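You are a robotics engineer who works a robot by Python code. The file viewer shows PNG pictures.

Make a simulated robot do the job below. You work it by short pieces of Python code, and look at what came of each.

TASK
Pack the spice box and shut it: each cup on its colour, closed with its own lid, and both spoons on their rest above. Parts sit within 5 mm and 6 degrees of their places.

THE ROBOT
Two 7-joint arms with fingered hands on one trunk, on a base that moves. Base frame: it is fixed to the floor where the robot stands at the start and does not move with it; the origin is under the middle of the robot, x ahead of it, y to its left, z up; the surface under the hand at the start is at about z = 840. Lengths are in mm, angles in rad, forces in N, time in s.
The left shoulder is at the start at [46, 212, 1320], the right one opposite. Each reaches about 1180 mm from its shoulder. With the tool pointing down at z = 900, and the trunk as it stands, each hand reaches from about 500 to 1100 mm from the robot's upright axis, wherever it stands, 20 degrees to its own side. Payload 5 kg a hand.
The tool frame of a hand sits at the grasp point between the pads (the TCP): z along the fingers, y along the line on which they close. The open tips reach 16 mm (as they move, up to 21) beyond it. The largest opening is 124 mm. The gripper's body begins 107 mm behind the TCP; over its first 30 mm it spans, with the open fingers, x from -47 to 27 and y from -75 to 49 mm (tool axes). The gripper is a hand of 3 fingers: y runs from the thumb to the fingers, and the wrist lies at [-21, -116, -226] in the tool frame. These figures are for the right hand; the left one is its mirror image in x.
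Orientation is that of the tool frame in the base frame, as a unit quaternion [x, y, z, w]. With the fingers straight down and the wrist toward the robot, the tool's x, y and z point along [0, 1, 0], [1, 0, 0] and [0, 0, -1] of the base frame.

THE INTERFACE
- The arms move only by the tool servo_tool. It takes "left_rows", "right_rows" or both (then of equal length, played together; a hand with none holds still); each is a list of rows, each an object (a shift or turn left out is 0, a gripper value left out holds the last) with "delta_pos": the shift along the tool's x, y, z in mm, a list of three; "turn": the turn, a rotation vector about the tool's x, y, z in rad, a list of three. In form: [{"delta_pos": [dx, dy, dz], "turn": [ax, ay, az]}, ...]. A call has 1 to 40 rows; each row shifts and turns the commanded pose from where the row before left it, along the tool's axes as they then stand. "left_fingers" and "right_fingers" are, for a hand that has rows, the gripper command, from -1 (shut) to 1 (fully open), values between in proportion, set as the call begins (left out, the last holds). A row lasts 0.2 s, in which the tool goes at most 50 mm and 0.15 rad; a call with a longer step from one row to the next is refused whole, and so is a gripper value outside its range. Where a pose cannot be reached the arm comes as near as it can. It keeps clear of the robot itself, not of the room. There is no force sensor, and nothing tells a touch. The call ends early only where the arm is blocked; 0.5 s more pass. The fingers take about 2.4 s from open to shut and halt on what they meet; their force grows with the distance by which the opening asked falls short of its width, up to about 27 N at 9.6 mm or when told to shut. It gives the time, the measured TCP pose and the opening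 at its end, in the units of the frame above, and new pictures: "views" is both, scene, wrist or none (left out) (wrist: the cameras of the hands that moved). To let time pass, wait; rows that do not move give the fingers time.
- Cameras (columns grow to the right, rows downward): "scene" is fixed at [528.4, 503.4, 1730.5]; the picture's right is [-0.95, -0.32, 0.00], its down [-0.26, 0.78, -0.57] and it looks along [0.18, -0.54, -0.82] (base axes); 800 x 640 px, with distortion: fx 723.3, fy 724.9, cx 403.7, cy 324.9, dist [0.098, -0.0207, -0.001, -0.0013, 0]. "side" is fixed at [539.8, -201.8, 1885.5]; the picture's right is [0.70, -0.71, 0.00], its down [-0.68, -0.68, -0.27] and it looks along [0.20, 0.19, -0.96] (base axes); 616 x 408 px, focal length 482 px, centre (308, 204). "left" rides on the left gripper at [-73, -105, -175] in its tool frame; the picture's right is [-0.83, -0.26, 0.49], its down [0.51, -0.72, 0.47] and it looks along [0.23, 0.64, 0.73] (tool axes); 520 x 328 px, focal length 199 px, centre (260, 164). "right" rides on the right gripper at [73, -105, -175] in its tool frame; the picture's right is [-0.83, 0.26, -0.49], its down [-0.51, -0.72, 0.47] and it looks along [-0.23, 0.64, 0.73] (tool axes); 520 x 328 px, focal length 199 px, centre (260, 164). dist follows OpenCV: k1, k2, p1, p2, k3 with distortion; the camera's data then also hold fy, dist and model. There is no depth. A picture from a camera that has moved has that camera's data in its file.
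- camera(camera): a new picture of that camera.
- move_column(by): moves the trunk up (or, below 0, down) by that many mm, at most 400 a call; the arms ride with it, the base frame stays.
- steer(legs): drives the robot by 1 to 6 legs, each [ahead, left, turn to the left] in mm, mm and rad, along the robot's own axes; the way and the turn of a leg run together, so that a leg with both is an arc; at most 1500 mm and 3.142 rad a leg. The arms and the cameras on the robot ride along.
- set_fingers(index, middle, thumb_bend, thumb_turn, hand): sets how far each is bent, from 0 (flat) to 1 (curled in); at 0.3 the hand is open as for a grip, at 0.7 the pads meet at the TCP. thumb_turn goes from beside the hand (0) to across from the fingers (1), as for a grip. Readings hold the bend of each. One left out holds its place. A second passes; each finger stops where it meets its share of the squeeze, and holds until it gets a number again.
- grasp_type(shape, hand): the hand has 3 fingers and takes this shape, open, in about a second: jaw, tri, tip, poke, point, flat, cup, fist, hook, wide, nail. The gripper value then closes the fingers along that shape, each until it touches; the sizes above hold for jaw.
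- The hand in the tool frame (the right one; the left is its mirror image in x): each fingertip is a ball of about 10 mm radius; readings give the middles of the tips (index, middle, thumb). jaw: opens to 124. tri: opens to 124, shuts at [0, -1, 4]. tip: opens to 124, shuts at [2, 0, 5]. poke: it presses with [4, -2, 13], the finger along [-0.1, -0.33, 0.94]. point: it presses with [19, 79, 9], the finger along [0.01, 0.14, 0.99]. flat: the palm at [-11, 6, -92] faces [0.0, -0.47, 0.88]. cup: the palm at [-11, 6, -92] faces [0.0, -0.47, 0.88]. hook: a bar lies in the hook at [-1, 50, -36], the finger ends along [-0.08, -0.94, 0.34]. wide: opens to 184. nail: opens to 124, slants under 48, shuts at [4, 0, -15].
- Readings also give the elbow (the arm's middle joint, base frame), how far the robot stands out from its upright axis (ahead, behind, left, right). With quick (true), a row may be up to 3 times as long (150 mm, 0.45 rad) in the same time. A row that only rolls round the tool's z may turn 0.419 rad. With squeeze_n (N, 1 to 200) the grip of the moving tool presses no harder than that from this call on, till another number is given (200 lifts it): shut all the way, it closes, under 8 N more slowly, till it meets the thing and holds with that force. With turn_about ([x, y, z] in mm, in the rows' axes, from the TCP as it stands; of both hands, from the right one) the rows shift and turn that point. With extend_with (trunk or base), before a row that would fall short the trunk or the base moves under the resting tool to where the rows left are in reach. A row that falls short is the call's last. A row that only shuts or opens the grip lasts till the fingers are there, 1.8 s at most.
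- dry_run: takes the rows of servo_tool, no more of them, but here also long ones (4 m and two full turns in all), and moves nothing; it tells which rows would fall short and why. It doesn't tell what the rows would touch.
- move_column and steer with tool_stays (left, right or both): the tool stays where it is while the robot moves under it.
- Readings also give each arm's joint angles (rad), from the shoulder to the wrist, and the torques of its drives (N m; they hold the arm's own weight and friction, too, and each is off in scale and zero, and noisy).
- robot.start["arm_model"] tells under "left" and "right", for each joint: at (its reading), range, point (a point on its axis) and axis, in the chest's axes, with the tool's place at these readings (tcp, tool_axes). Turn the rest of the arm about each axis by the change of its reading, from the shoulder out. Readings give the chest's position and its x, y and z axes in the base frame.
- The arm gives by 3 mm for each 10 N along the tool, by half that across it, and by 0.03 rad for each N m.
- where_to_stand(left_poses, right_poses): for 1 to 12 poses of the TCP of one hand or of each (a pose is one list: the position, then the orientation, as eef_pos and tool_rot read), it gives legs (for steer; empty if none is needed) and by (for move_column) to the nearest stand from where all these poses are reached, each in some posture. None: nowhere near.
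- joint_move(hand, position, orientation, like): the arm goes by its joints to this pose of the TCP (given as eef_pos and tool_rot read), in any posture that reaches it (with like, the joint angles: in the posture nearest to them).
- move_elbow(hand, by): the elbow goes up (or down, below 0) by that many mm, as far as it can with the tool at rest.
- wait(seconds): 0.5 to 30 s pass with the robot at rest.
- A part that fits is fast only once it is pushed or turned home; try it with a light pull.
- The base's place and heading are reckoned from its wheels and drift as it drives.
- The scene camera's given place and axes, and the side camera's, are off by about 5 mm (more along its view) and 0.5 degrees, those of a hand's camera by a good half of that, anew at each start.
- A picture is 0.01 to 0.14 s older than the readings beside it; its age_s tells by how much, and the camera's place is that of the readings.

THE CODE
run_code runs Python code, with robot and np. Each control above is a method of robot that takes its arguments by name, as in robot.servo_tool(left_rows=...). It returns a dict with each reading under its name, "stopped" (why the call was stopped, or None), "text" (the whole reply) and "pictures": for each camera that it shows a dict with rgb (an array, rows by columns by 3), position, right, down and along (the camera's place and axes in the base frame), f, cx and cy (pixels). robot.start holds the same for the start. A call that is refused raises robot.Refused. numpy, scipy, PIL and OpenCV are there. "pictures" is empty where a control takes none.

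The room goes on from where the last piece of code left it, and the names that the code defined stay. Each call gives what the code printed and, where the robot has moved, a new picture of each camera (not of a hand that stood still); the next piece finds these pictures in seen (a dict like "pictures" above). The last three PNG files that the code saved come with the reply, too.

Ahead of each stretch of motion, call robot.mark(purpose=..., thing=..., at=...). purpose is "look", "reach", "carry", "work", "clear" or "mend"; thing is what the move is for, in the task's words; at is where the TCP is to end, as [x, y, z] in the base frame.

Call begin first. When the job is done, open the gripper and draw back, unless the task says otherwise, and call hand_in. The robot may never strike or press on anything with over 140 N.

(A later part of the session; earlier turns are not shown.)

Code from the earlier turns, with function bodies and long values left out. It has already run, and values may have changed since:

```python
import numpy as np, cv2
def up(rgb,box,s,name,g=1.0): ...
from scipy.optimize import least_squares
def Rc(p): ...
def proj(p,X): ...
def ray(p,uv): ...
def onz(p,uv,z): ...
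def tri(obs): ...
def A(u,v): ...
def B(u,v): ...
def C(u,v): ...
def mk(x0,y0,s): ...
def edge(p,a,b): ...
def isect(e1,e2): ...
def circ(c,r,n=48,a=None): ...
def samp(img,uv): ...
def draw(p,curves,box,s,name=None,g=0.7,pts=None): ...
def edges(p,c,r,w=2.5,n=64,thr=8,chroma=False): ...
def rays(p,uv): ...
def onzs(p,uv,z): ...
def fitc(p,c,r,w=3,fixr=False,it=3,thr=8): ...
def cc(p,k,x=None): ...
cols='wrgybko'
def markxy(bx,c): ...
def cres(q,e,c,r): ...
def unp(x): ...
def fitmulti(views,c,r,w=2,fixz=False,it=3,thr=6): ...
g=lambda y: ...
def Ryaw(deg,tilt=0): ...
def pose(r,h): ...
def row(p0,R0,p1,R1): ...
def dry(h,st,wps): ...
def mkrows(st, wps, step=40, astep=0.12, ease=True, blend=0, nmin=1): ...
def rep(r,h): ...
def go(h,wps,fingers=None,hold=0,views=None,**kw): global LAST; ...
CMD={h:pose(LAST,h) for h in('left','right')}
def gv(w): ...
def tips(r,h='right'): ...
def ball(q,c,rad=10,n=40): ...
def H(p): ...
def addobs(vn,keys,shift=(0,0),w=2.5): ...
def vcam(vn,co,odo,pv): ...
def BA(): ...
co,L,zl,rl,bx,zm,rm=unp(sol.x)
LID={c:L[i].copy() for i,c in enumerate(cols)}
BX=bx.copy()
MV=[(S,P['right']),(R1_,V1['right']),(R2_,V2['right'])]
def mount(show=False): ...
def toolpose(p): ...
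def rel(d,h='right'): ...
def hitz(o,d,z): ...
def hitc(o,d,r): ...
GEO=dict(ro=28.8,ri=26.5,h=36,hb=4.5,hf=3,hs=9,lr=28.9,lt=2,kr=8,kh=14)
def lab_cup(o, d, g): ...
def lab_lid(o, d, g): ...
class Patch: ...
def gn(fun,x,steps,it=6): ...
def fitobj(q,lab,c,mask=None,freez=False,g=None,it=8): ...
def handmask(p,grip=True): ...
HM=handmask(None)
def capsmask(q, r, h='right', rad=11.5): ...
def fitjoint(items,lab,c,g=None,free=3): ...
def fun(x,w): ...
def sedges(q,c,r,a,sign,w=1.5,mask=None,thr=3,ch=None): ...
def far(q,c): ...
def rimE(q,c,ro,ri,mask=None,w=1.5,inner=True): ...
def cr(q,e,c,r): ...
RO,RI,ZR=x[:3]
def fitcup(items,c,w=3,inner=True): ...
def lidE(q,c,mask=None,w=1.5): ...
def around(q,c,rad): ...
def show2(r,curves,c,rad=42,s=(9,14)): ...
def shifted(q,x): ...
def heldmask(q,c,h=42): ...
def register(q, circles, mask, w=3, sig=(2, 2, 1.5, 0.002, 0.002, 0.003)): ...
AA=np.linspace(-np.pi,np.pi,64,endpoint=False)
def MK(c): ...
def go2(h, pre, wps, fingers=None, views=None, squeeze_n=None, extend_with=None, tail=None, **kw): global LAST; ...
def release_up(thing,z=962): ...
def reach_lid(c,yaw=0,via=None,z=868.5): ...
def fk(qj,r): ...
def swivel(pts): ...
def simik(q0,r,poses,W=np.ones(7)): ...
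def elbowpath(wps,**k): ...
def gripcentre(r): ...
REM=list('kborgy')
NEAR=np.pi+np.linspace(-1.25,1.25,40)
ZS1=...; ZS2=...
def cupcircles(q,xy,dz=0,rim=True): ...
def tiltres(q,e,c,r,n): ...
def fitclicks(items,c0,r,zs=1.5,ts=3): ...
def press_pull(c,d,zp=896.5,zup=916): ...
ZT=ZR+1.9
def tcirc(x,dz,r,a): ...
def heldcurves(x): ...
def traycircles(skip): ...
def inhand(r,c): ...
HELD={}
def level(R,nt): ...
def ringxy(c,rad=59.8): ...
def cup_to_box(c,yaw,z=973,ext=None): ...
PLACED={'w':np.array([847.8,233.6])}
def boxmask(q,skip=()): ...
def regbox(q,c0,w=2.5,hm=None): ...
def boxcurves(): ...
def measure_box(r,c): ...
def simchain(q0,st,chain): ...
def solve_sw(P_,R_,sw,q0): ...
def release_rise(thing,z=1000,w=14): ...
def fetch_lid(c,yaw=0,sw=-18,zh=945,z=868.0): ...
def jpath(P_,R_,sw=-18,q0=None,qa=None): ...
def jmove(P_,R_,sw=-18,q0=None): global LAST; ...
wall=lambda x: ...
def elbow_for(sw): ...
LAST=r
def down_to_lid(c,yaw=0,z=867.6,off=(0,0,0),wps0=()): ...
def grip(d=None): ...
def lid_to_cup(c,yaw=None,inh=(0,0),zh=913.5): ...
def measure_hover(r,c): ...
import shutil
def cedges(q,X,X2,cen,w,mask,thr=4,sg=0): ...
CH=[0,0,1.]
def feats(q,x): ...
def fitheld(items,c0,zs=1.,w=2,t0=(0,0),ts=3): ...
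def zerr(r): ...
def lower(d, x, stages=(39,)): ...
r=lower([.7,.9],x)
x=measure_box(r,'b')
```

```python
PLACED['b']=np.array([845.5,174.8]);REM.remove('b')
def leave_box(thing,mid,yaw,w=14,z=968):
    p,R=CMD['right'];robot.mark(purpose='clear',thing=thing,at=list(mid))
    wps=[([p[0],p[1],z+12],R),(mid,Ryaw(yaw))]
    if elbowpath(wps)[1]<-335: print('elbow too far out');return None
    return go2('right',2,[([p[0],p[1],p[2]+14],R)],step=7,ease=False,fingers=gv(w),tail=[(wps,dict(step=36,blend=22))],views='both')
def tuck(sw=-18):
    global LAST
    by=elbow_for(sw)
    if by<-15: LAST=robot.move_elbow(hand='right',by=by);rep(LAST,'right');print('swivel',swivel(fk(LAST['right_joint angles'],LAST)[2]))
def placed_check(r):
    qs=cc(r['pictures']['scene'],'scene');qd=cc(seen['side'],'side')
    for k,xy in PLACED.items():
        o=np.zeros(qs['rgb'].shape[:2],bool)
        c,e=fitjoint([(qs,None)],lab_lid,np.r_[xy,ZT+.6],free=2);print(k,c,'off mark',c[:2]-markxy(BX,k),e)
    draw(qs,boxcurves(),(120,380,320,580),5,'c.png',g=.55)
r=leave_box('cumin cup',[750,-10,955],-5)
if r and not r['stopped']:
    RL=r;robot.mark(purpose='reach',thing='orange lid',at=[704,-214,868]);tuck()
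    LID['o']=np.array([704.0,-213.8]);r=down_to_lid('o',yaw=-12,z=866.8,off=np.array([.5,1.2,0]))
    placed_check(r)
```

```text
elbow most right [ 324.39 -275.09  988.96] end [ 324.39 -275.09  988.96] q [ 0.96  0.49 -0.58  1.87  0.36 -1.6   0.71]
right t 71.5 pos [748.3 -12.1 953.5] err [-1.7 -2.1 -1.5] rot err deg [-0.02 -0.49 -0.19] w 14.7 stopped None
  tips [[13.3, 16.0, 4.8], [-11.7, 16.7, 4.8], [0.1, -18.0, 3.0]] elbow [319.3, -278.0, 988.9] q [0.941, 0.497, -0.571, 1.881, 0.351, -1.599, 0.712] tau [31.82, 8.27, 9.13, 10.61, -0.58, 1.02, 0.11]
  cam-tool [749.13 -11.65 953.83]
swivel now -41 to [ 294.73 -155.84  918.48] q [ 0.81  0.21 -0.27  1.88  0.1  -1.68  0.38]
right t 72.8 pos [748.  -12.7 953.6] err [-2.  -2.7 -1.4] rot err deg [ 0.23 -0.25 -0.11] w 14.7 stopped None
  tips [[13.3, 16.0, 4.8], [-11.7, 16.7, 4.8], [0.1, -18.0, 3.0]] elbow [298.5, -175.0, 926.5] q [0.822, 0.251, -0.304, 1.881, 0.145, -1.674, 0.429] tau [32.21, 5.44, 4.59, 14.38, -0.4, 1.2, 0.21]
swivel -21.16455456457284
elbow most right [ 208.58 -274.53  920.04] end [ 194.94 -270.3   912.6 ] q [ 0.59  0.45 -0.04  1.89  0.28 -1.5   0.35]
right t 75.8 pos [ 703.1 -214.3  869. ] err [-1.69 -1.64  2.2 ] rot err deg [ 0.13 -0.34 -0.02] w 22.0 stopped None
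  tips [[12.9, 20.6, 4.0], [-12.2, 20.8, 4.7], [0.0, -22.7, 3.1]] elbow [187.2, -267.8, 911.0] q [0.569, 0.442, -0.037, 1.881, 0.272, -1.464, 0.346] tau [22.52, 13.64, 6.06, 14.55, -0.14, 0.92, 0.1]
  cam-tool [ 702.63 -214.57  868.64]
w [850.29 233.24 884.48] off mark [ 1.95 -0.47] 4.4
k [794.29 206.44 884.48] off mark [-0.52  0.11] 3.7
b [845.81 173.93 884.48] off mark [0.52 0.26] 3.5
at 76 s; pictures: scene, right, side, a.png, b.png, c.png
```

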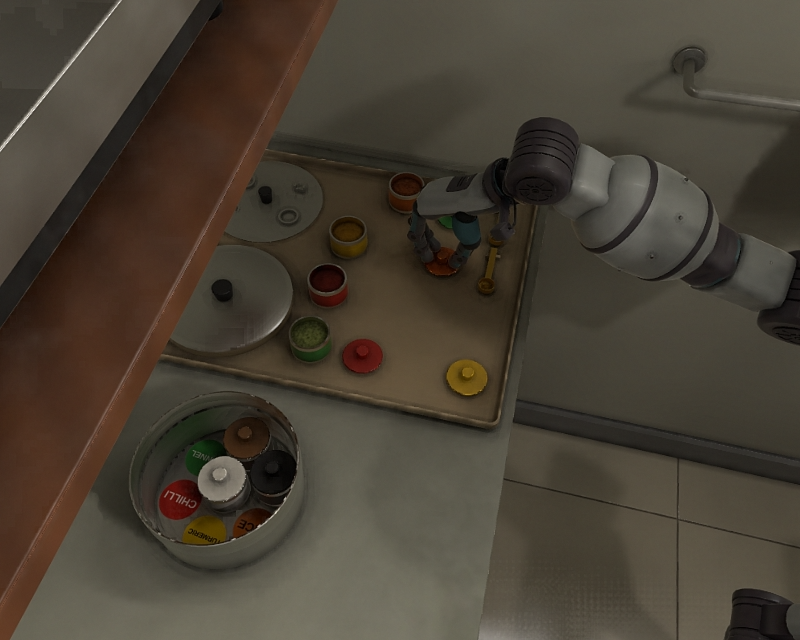

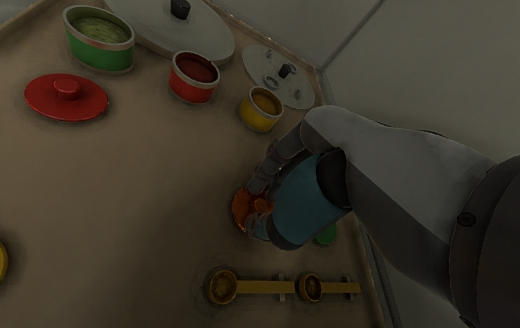

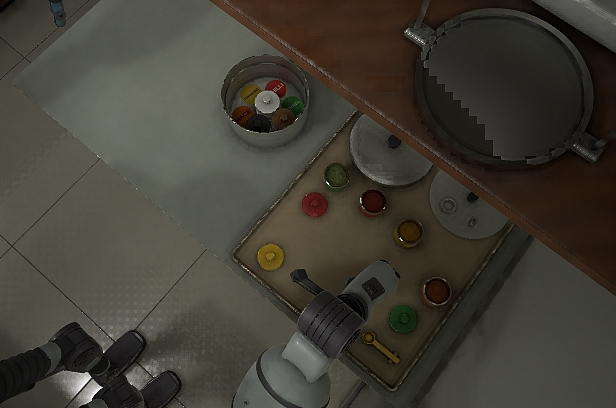

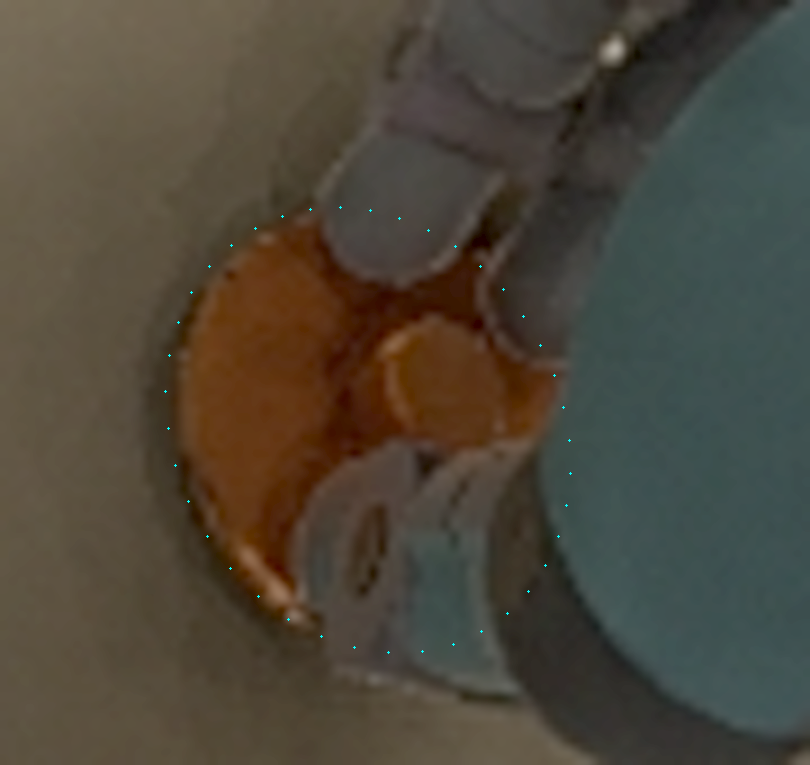

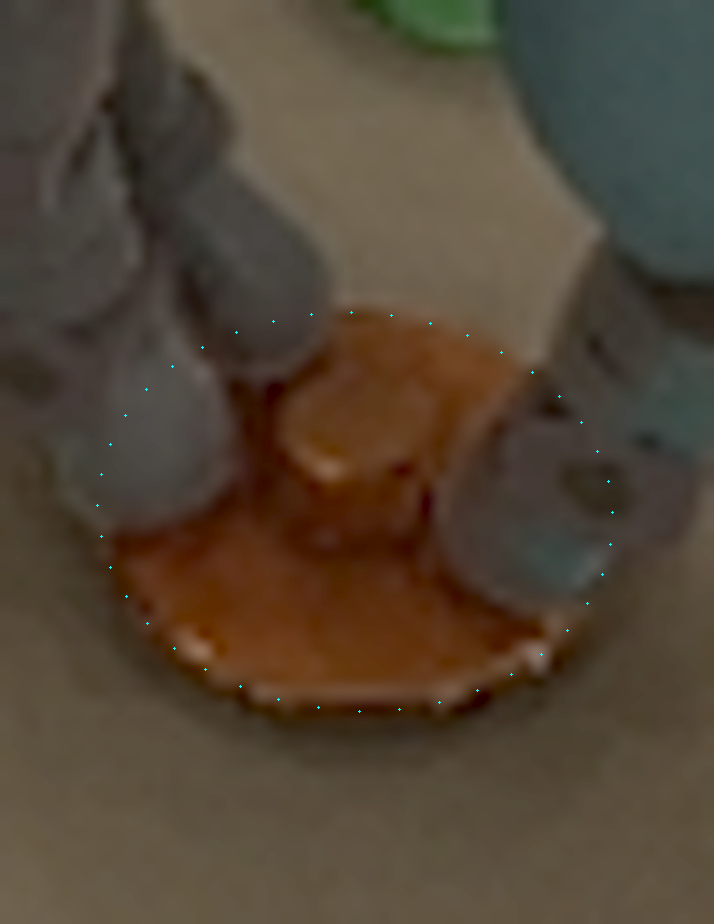

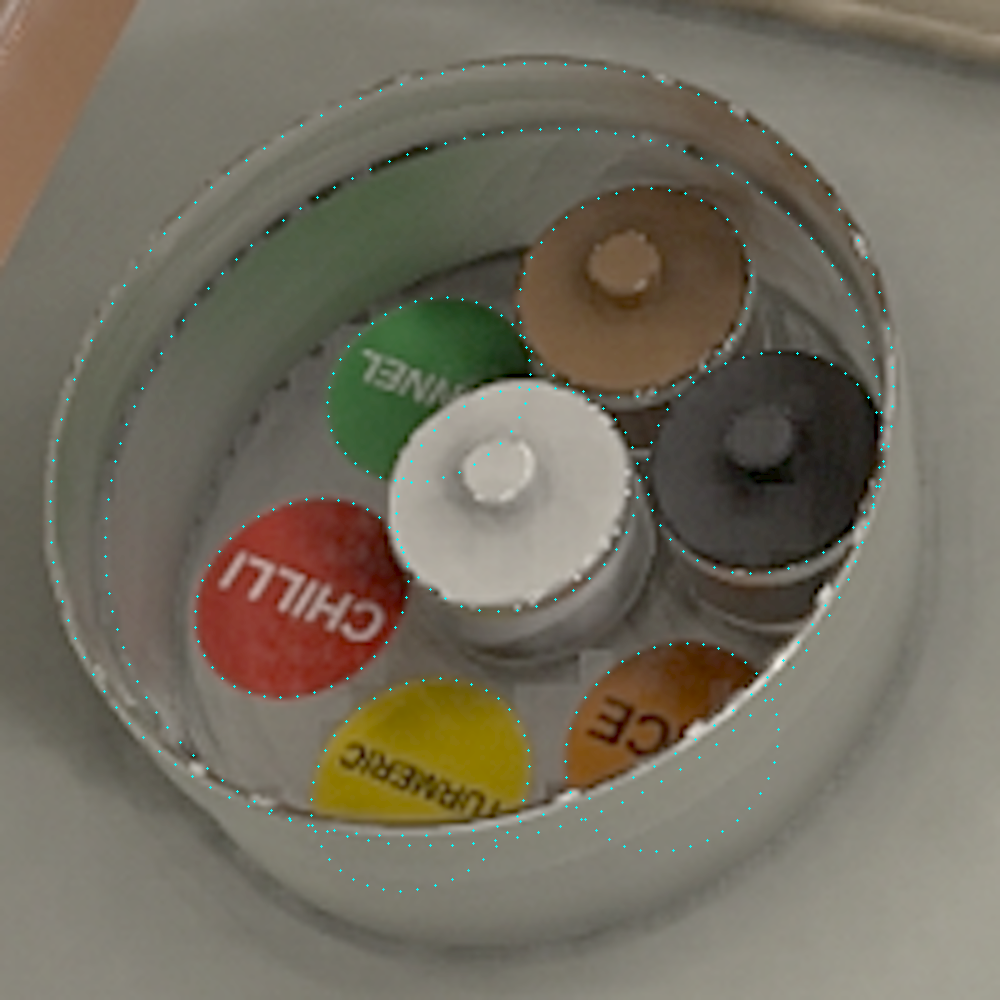

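```python
RO_=r
def regmarks(pic,placed,c0=None):
    q=cc(pic,'right');m=HM|boxmask(q)
    if c0 is not None: m|=heldmask(q,c0,44)
    return register(q,[(MK(k),rm,AA,0) for k in cols if k not in placed],m,w=2.5,sig=(2,2,1.,.002,.002,.003))
its=[]
for rr,pic in MV:
    tp=toolpose(pic)[0]
    if np.linalg.norm(tp[:2]-BX[:2])<80 and np.linalg.norm(tp[:2]-BX[:2])>40:
        pl='wk' if tp[1]<190 else 'w'
        q2=regmarks(pic,pl+('b' if tp[1]<190 else 'k'),tp-[0,0,19]);its.append((q2,HM|heldmask(q2,tp-[0,0,19],44),tp))
qs=cc(r['pictures']['scene'],'scene')
print('white',fitjoint([(a,b) for a,b,_ in its]+[(qs,None)],lab_lid,[848.5,233.5,884.5]))
print('white',fitjoint([(a,b) for a,b,_ in its],lab_lid,[848.5,233.5,884.5]))
print('black',fitjoint([(a,b) for a,b,t in its if t[1]<190]+[(qs,None)],lab_lid,[794.5,206.3,884.5]))
r=grip([1.2,-.8,0]);print(gripcentre(r))
OFF=np.array([1.2,1.2,0])
if r['right_width']<10 and gripcentre(r)[1]>13.5:
    r=lid_to_cup('o',-15);print(gripcentre(r));d=measure_hover(r,'o')
```

```text
reg [-0.27  0.97  0.71] [-0.03 -0.06  0.01] n [56, 41, 62, 0, 59] med px 0.18
reg [0.34 0.77 0.12] [-0.02 -0.06  0.08] n [56, 40, 59, 0, 52] med px 0.2
reg [ 0.65  0.47 -0.02] [-0.03 -0.07  0.03] n [56, 39, 63, 0, 51] med px 0.22
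reg [0.6  1.46 0.56] [-0.02 -0.09 -0.03] n [54, 38, 61, 0, 50] med px 0.23
reg [ 0.69 -0.56  0.04] [-0.03 -0.06 -0.02] n [43, 19, 61, 57] med px 0.22
reg [ 0.49  0.03 -0.2 ] [-0.03 -0.06 -0.05] n [41, 16, 59, 54] med px 0.21
reg [ 0.33 -1.35 -0.87] [-0.06 -0.04 -0.07] n [38, 14, 64, 50] med px 0.23
white (array([849.98, 234.01, 886.  ]), np.float64(4.2))
white (array([850.12, 234.05, 885.82]), np.float64(4.2))
black (array([794.47, 206.03, 884.24]), np.float64(3.4))
right t 76.9 pos [ 703.9 -214.9  869.2] err [-2.09 -1.44  2.4 ] rot err deg [ 0.14 -0.18 -0.02] w 3.0 stopped None
  tips [[12.3, 11.8, 5.3], [-11.9, 14.2, 6.1], [-0.4, -13.3, 3.7]] elbow [188.3, -269.1, 905.4] q [0.572, 0.443, -0.037, 1.878, 0.274, -1.466, 0.344] tau [22.82, 13.14, 4.87, 12.73, -0.03, 1.03, 0.15]
(array([-0.82,  2.68]), np.float64(15.982965470679666))
elbow most right [ 279.5  -295.97  968.96] end [ 276.83 -294.69  966.36] q [ 0.82  0.5  -0.01  1.55  0.34 -1.41  0.23]
right t 79.4 pos [ 798.2 -325.5  913.3] err [-3.55 -2.71 -0.2 ] rot err deg [-0.07  0.09 -0.11] w 2.9 stopped None
  tips [[12.1, 8.8, 5.0], [-13.0, 12.3, 5.1], [-0.2, -12.6, 4.5]] elbow [272.2, -296.9, 966.9] q [0.812, 0.504, -0.005, 1.559, 0.347, -1.417, 0.232] tau [30.82, 16.28, 6.35, 14.9, -0.13, 1.37, 0.15]
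  cam-tool [ 797.07 -322.58  912.96]
(array([-1.58,  2.43]), np.float64(15.092787344671455))
reg [ 0.93 -0.47 -0.24] [-0.08  0.01 -0.06] n [22, 35, 0, 45, 45, 0, 0, 64] med px 0.16
tool+19 [ 797.96 -323.04  893.72] cup [ 800.55 -323.99  881.98]
hand (array([ 801.13, -325.81,  893.72]), [26, 1], 0.2) 
scene (array([ 800.79, -324.23,  893.72]), [36, 6], 0.09) 
joint (array([ 800.86, -324.52,  893.72]), [15, 2, 36, 6], 0.18)
suggest [-0.31  0.53]
at 79 s; pictures: scene, right, side, a.png, b.png
```

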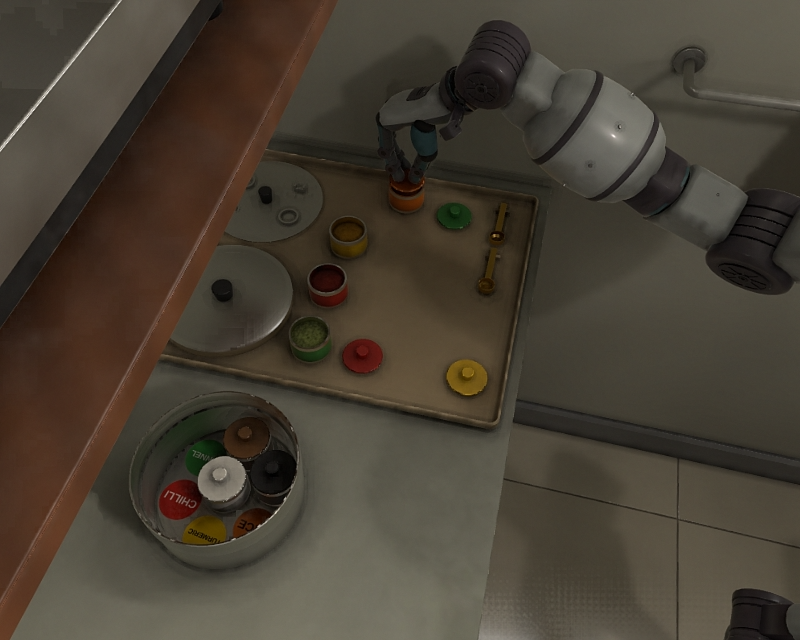

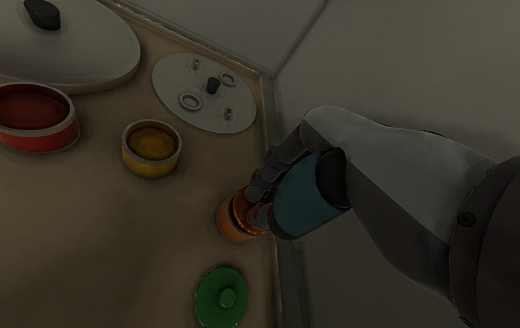

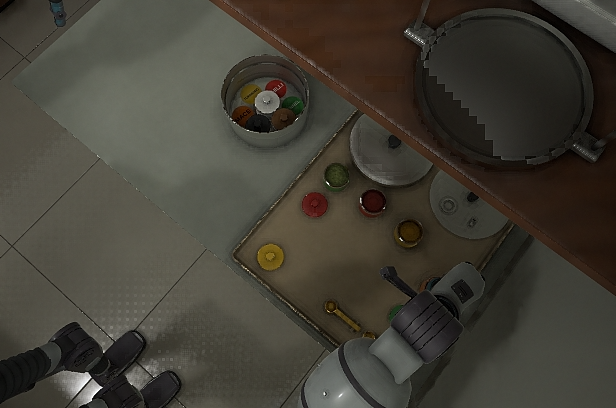

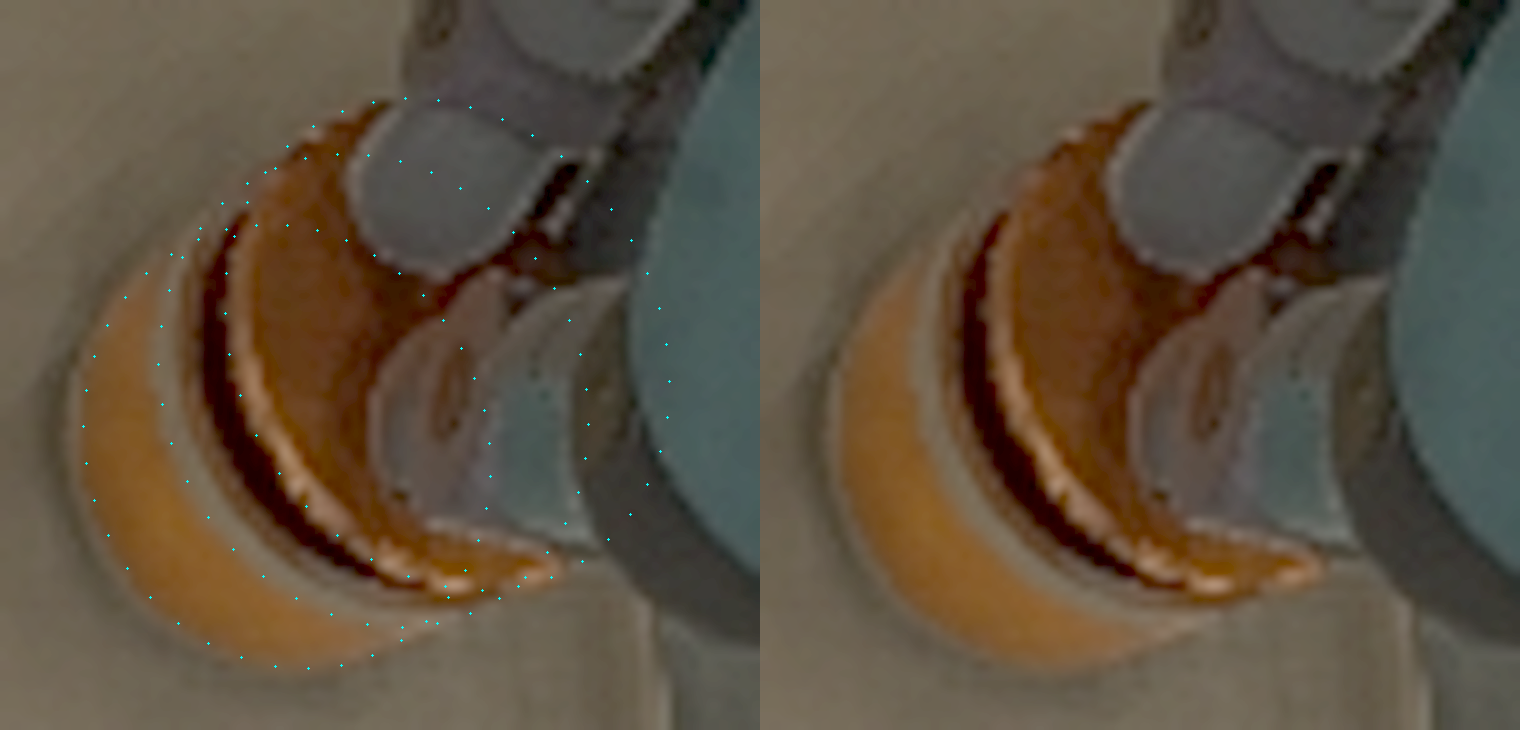

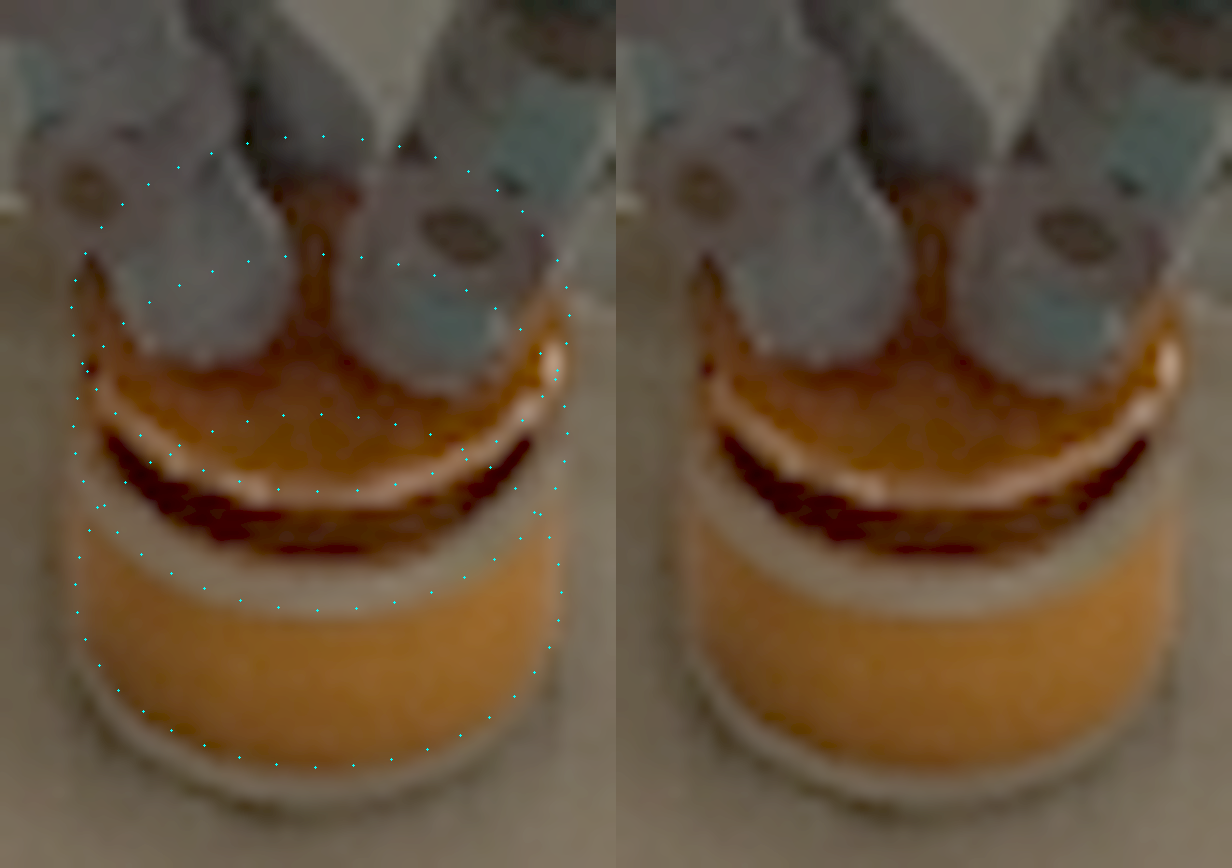

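```python
PLACED['w']=np.array([849.3,233.8]);PLACED['k']=np.array([794.4,206.2]);PLACED['b']=np.array([845.8,174.0])
r=press_pull('o',[-.4,.9],zp=895.5,zup=914);shutil.copy('b.png','c.png')
x=inhand(r,'o')
```

```text
right t 80.9 pos [ 798.7 -323.8  903. ] err [-2.65 -1.91  7.5 ] rot err deg [-0.04 -0.32 -0.11] w 2.7 stopped None
  tips [[12.1, 8.8, 5.0], [-13.0, 12.3, 5.1], [-0.2, -12.6, 4.5]] elbow [271.3, -293.2, 963.7] q [0.801, 0.499, -0.005, 1.548, 0.34, -1.395, 0.234] tau [20.33, 13.03, 2.31, 6.22, 0.55, -0.11, -0.07]
  cam-tool [ 797.88 -321.86  903.51]
right t 82.0 pos [ 797.9 -323.4  914.7] err [-3.45 -1.51  0.7 ] rot err deg [-0.18 -0.14 -0.11] w 2.0 stopped None
  tips [[12.8, 9.4, 4.7], [-13.0, 12.3, 5.1], [-1.0, -13.0, 4.3]] elbow [273.3, -294.9, 967.7] q [0.812, 0.504, -0.005, 1.562, 0.346, -1.417, 0.234] tau [30.94, 16.13, 5.83, 15.93, -0.11, 1.44, 0.17]
  cam-tool [ 799.44 -323.88  914.11]
reg [-1.27  1.57 -0.63] [-0.07  0.06 -0.09] n [0, 45, 48, 0, 0, 64] med px 0.16
held top [ 801.62 -324.1   895.33] bottom [ 802.83 -324.32  855.35] tilt [-1.72  0.32] n [37, 39, 17, 4] med 0.17
held top [ 801.31 -325.05  895.13] bottom [ 802.51 -325.5   855.15] tilt [-1.72  0.64] n [24, 35, 22, 1] med 0.21
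held top [ 801.85 -325.29  894.16] bottom [ 803.35 -325.42  854.19] tilt [-2.15  0.18] n [24, 38, 23, 1, 36, 39, 16, 4] med 0.18
middle in tool [-1.79  4.91 39.32] axis in tool [-0.37 -1.88]
at 82 s; pictures: scene, side, c.png, a.png, b.png
```

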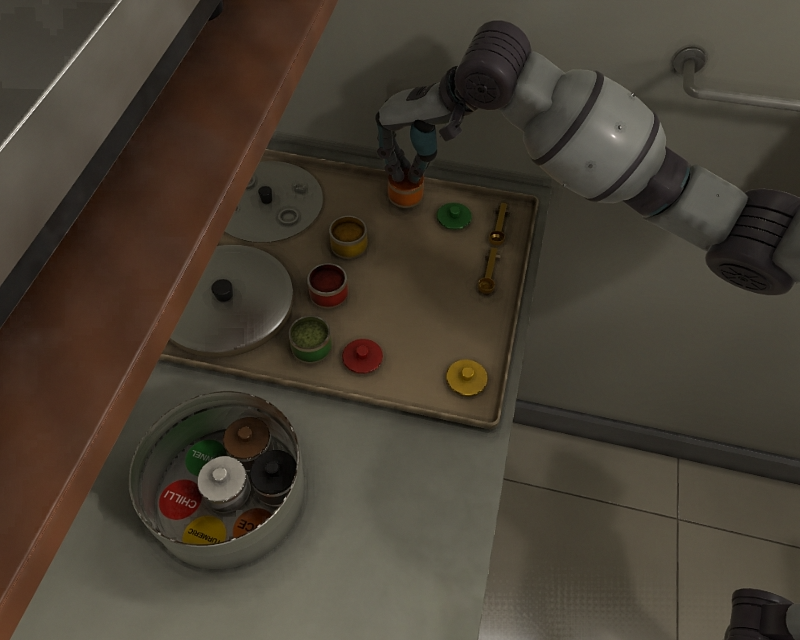

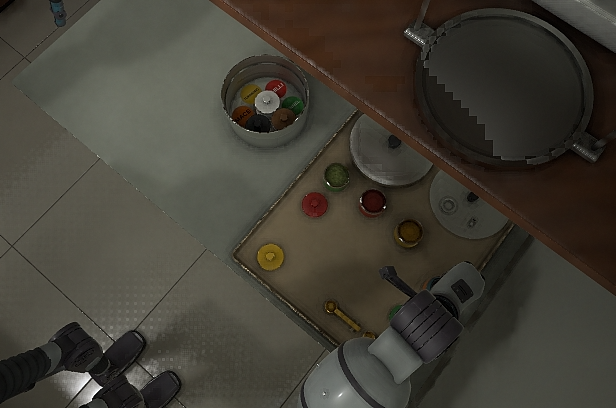

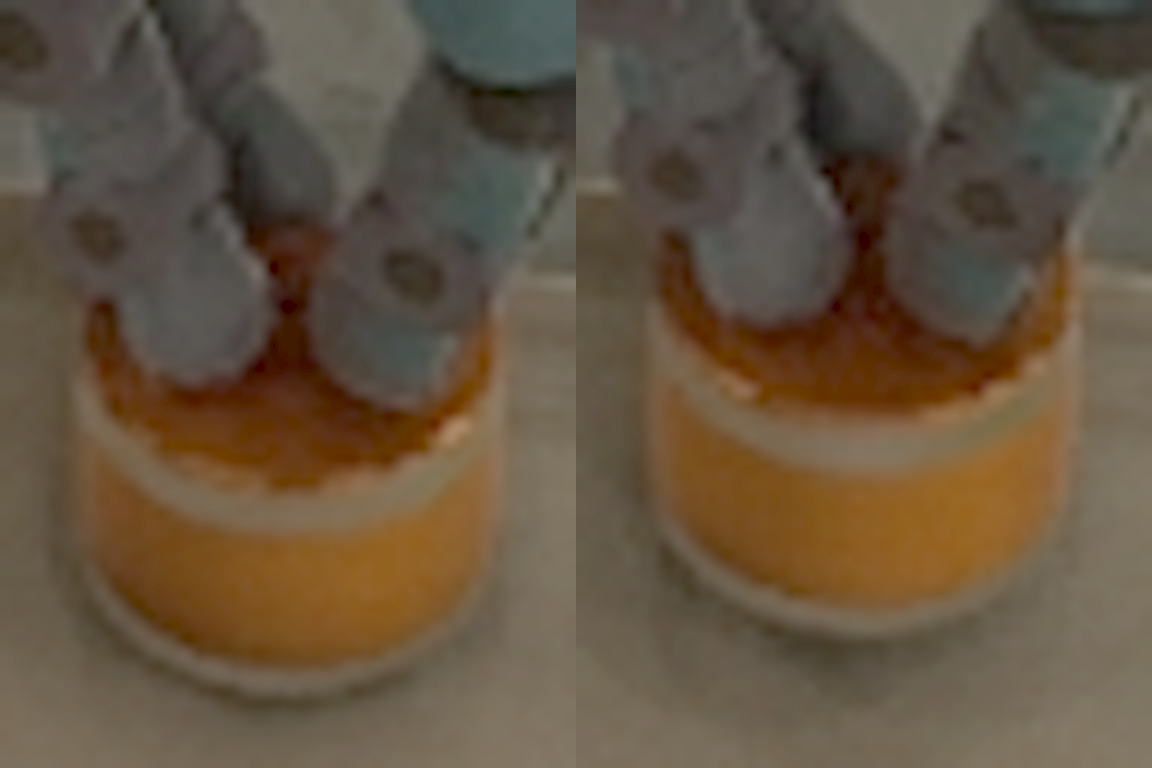

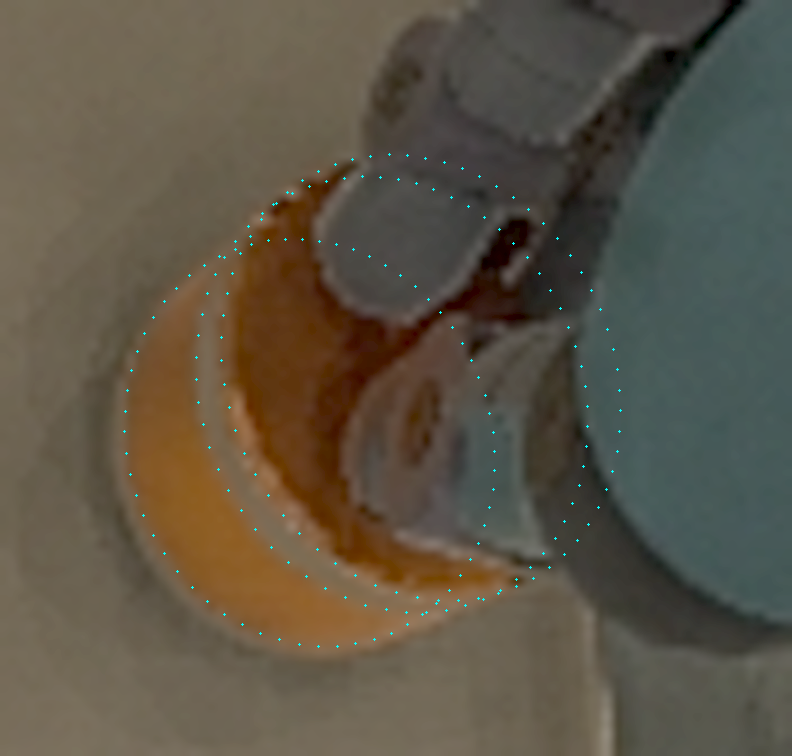

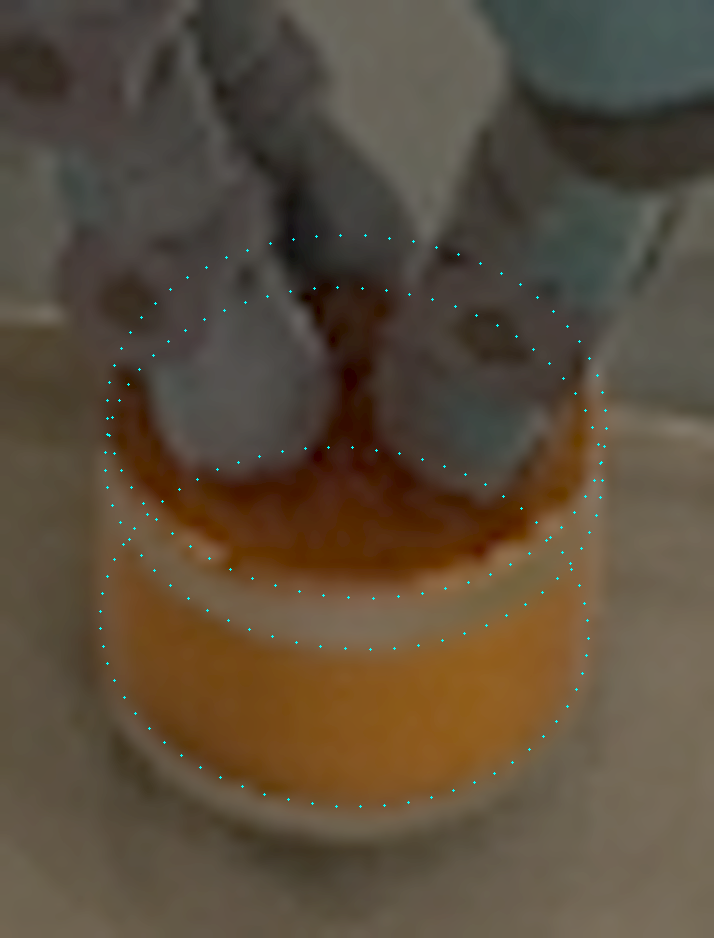

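```python
OFFB=np.array([1.0,1.5,0])
r=cup_to_box('o',45,z=970)
x=measure_box(r,'o')
```

```text
elbow most right [ 291.6  -304.47  983.67] end [ 408.32  -52.25 1002.99] q [ 1.11  0.02 -0.56  1.45  0.54 -1.5  -0.12]
right t 86.9 pos [795.2 265.  970.1] err [-0.06 -1.56  0.1 ] rot err deg [-0.09 -0.08 -0.28] w 2.5 stopped None
  tips [[13.2, 8.2, 5.3], [-12.4, 13.7, 4.7], [0.0, -12.1, 3.1]] elbow [434.8, -107.4, 1038.8] q [1.21, 0.145, -0.763, 1.452, 0.702, -1.393, 0.028] tau [39.36, -1.71, 9.3, 13.65, 0.39, 1.36, 0.12]
  cam-tool [794.81 264.3  970.42]
reg [ 0.83 -0.47  0.1 ] [-0.02 -0.02 -0.22] n [0, 2, 7, 6, 9, 42, 54] med px 0.29
as held before: top [799.63 264.87 951.07] bottom [799.55 265.   911.07]
held top [799.85 263.55 951.04] bottom [798.04 266.08 911.16] tilt [ 2.59 -3.63] n [25, 40, 20, 0] med 0.27
target [798.14 266.21] mark [797.86 266.38]
at 87 s; pictures: scene, right, side, a.png, b.png
```

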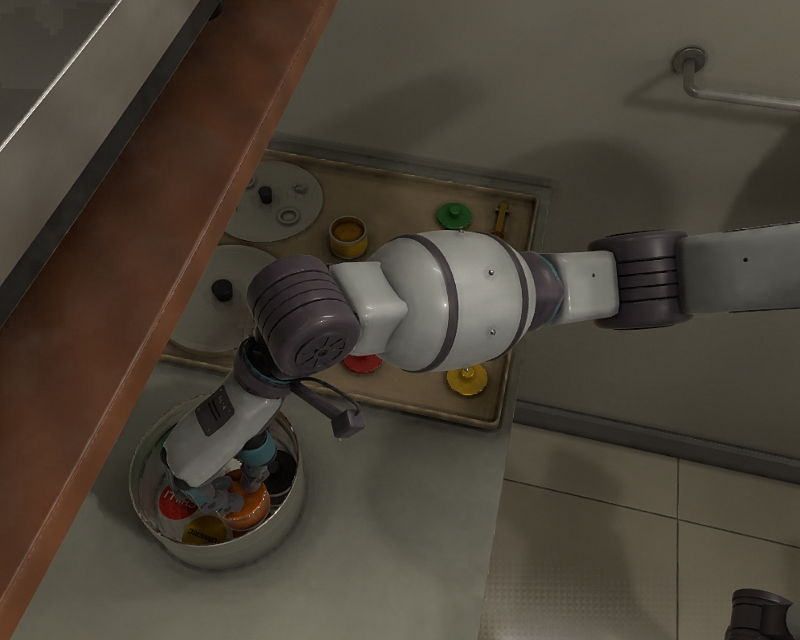

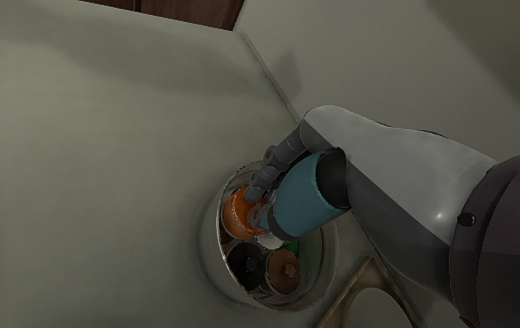

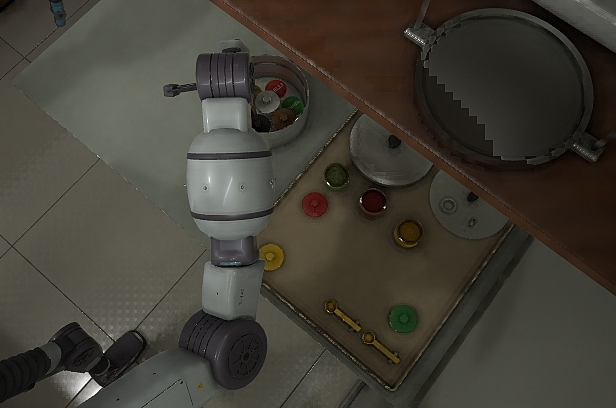

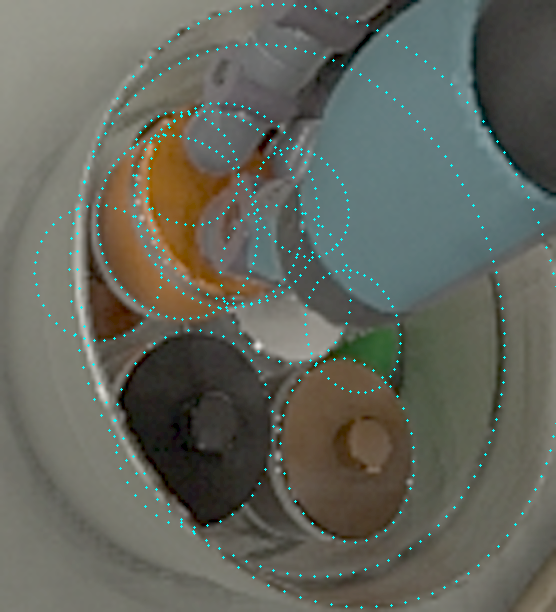

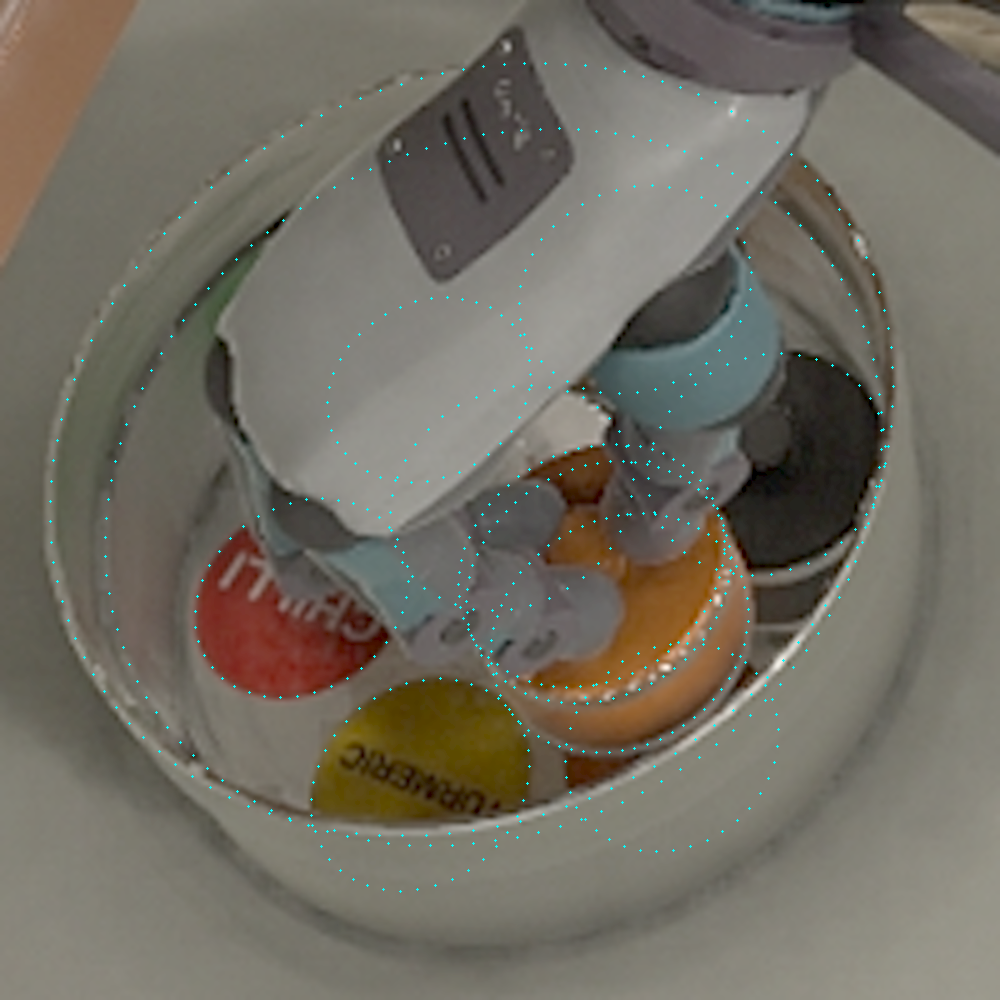

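```python
def check_box(r,c,sc=True):
    V=r['pictures'];q=cc(V['right'],'right');qs=cc(V['scene'],'scene');ms=capsmask(qs,r)
    c0=q['position']+H(q).T@HELD['top'];q2=regbox(q,c0)
    c1=q2['position']+H(q2).T@HELD['top'];n=H(q2).T@HELD['n'];x0=np.r_[c1,n[:2]];print('as held before: top',c1,'bottom',c1-40*n)
    xh=fitheld([(q2,HM)],c1,zs=.3,t0=n[:2],ts=.4,w=1.3)
    if sc: xs=fitheld([(qs,ms)],c1,zs=.3,t0=n[:2],ts=.4,w=1.5)
    print('target',ringxy(c),{k:round(float(np.linalg.norm(ringxy(c)-v)),1) for k,v in PLACED.items()})
    cur=[tcirc(x0,dz,RO,AA[::2])[0] for dz in(0,ZS2-ZT)]+[circ(np.r_[xy,ZT],28.9,30) for xy in PLACED.values()]+[circ([*BX[:2],927.5],96.5,120)]
    draw(q2,cur,around(q2,c1-[0,0,15],62),8,'a.png',g=.55);draw(qs,cur,around(qs,c1-[0,0,15],55),9,'b.png',g=.6)
    return x0
x=check_box(r,'o')
```

```text
reg [ 0.83 -0.47  0.1 ] [-0.02 -0.02 -0.22] n [0, 2, 7, 6, 9, 42, 54] med px 0.29
as held before: top [799.63 264.87 951.07] bottom [799.55 265.   911.07]
held top [799.   264.94 951.05] bottom [798.8  265.17 911.05] tilt [ 0.29 -0.33] n [20, 40, 18, 1] med 0.18
held top [799.34 264.21 951.07] bottom [799.08 264.32 911.07] tilt [ 0.37 -0.17] n [23, 39, 19, 0] med 0.32
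target [798.14 266.21] {'w': 60.6, 'k': 60.1, 'b': 103.8}
at 87 s; pictures: a.png, b.png
```

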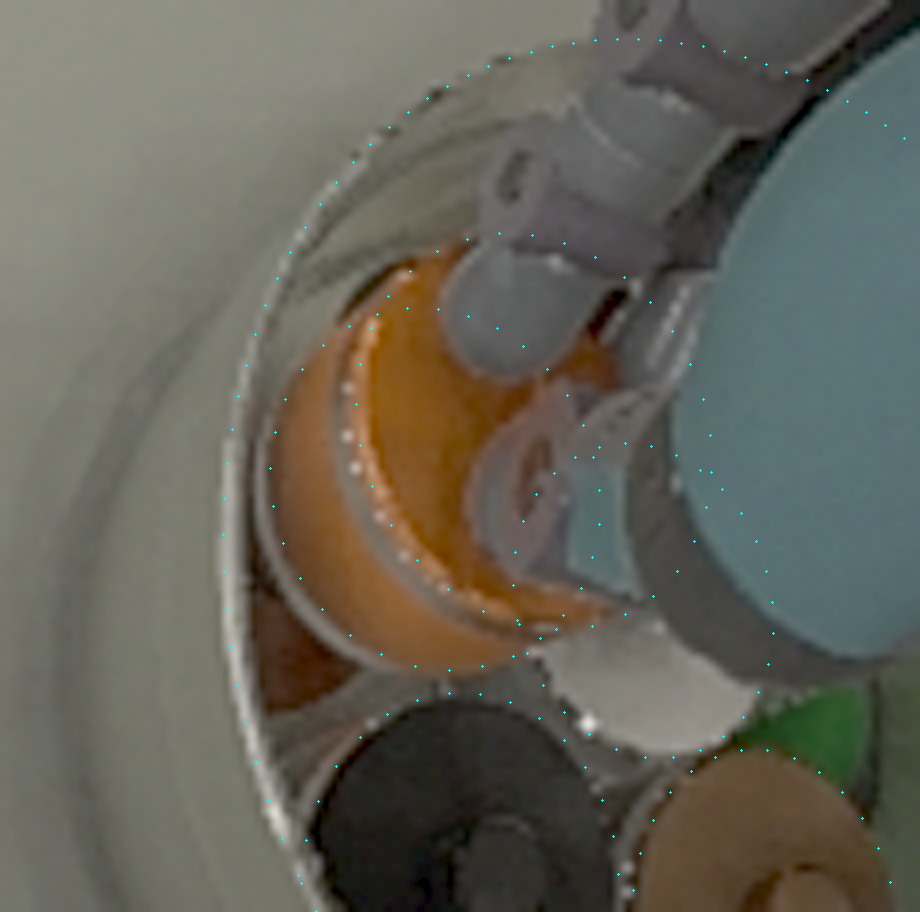

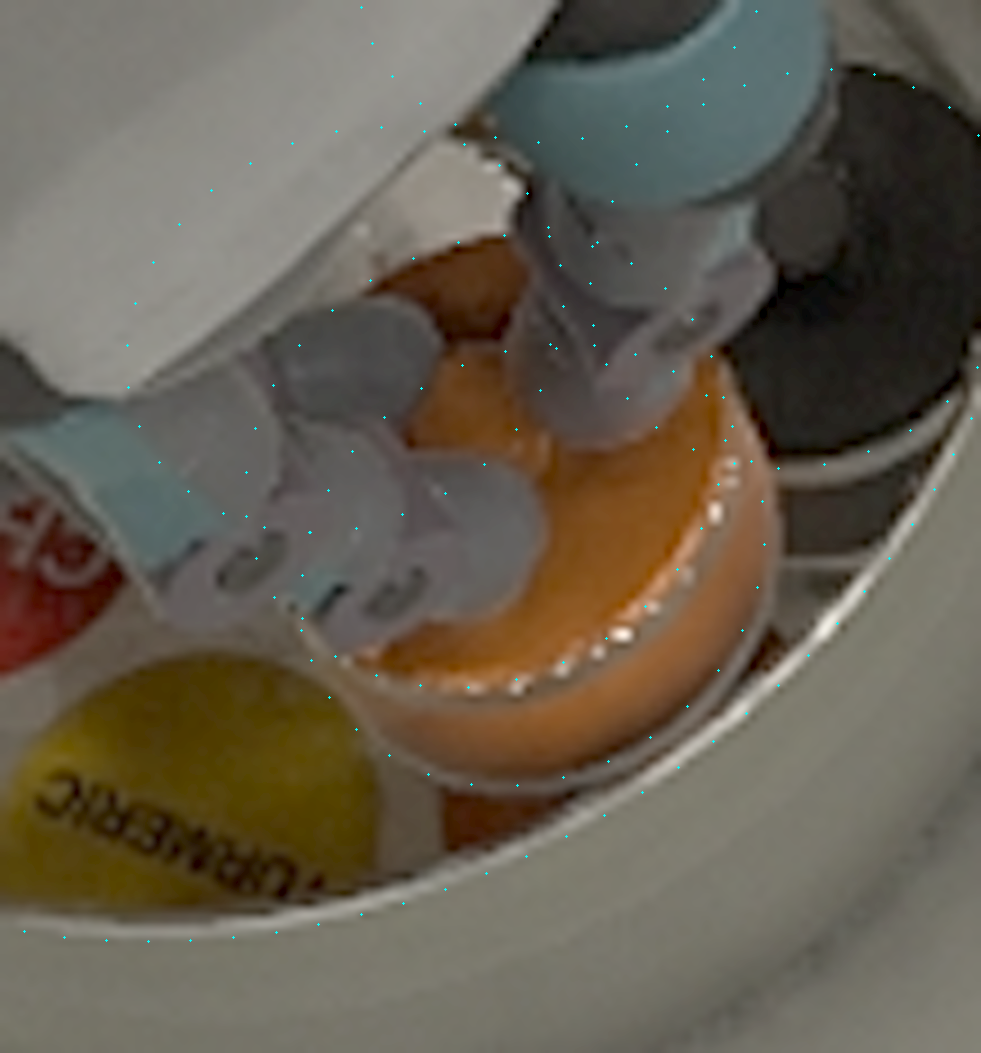

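```python
r=lower([-1.0,1.3],x)
x=check_box(r,'o')
```

```text
right t 88.5 pos [794.6 266.1 937.3] err [ 0.34 -1.76  0.49] rot err deg [ 0.06 -0.02 -0.28] w 2.0 stopped None
  tips [[13.2, 8.2, 5.3], [-12.4, 13.7, 4.7], [-0.1, -13.5, 4.3]] elbow [424.5, -113.1, 1025.8] q [1.176, 0.145, -0.773, 1.435, 0.682, -1.346, 0.017] tau [39.66, -1.63, 9.13, 13.55, 0.4, 1.39, 0.15]
  cam-tool [793.37 268.02 938.81]
  ez 1.0
right t 89.9 pos [792.3 266.8 903.6] err [-1.96 -1.06  2.59] rot err deg [ 0.12 -0.17 -0.28] w 2.0 stopped None
  tips [[13.2, 8.2, 5.3], [-12.4, 13.7, 4.7], [-0.1, -13.5, 4.3]] elbow [411.2, -109.9, 1011.5] q [1.141, 0.145, -0.784, 1.407, 0.665, -1.292, -0.002] tau [36.09, -1.42, 7.32, 12.93, 0.25, 0.93, 0.16]
  cam-tool [793.14 266.64 904.24]
  ez 2.6
reg [-0.48 -1.57 -0.59] [-0.02  0.03 -0.1 ] n [0, 6, 0, 0, 0, 18, 55] med px 0.29
as held before: top [796.49 266.42 884.1 ] bottom [796.51 266.6  844.1 ]
held top [794.03 262.98 884.11] bottom [794.04 263.17 844.11] tilt [-0.02 -0.27] n [13, 0, 0, 1] med 0.21
held top [798.08 266.76 884.1 ] bottom [798.1  266.96 844.1 ] tilt [-0.02 -0.28] n [14, 0, 1, 1] med 0.5
target [798.14 266.21] {'w': 60.6, 'k': 60.1, 'b': 103.8}
at 90 s; pictures: scene, right, side, a.png, b.png
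```

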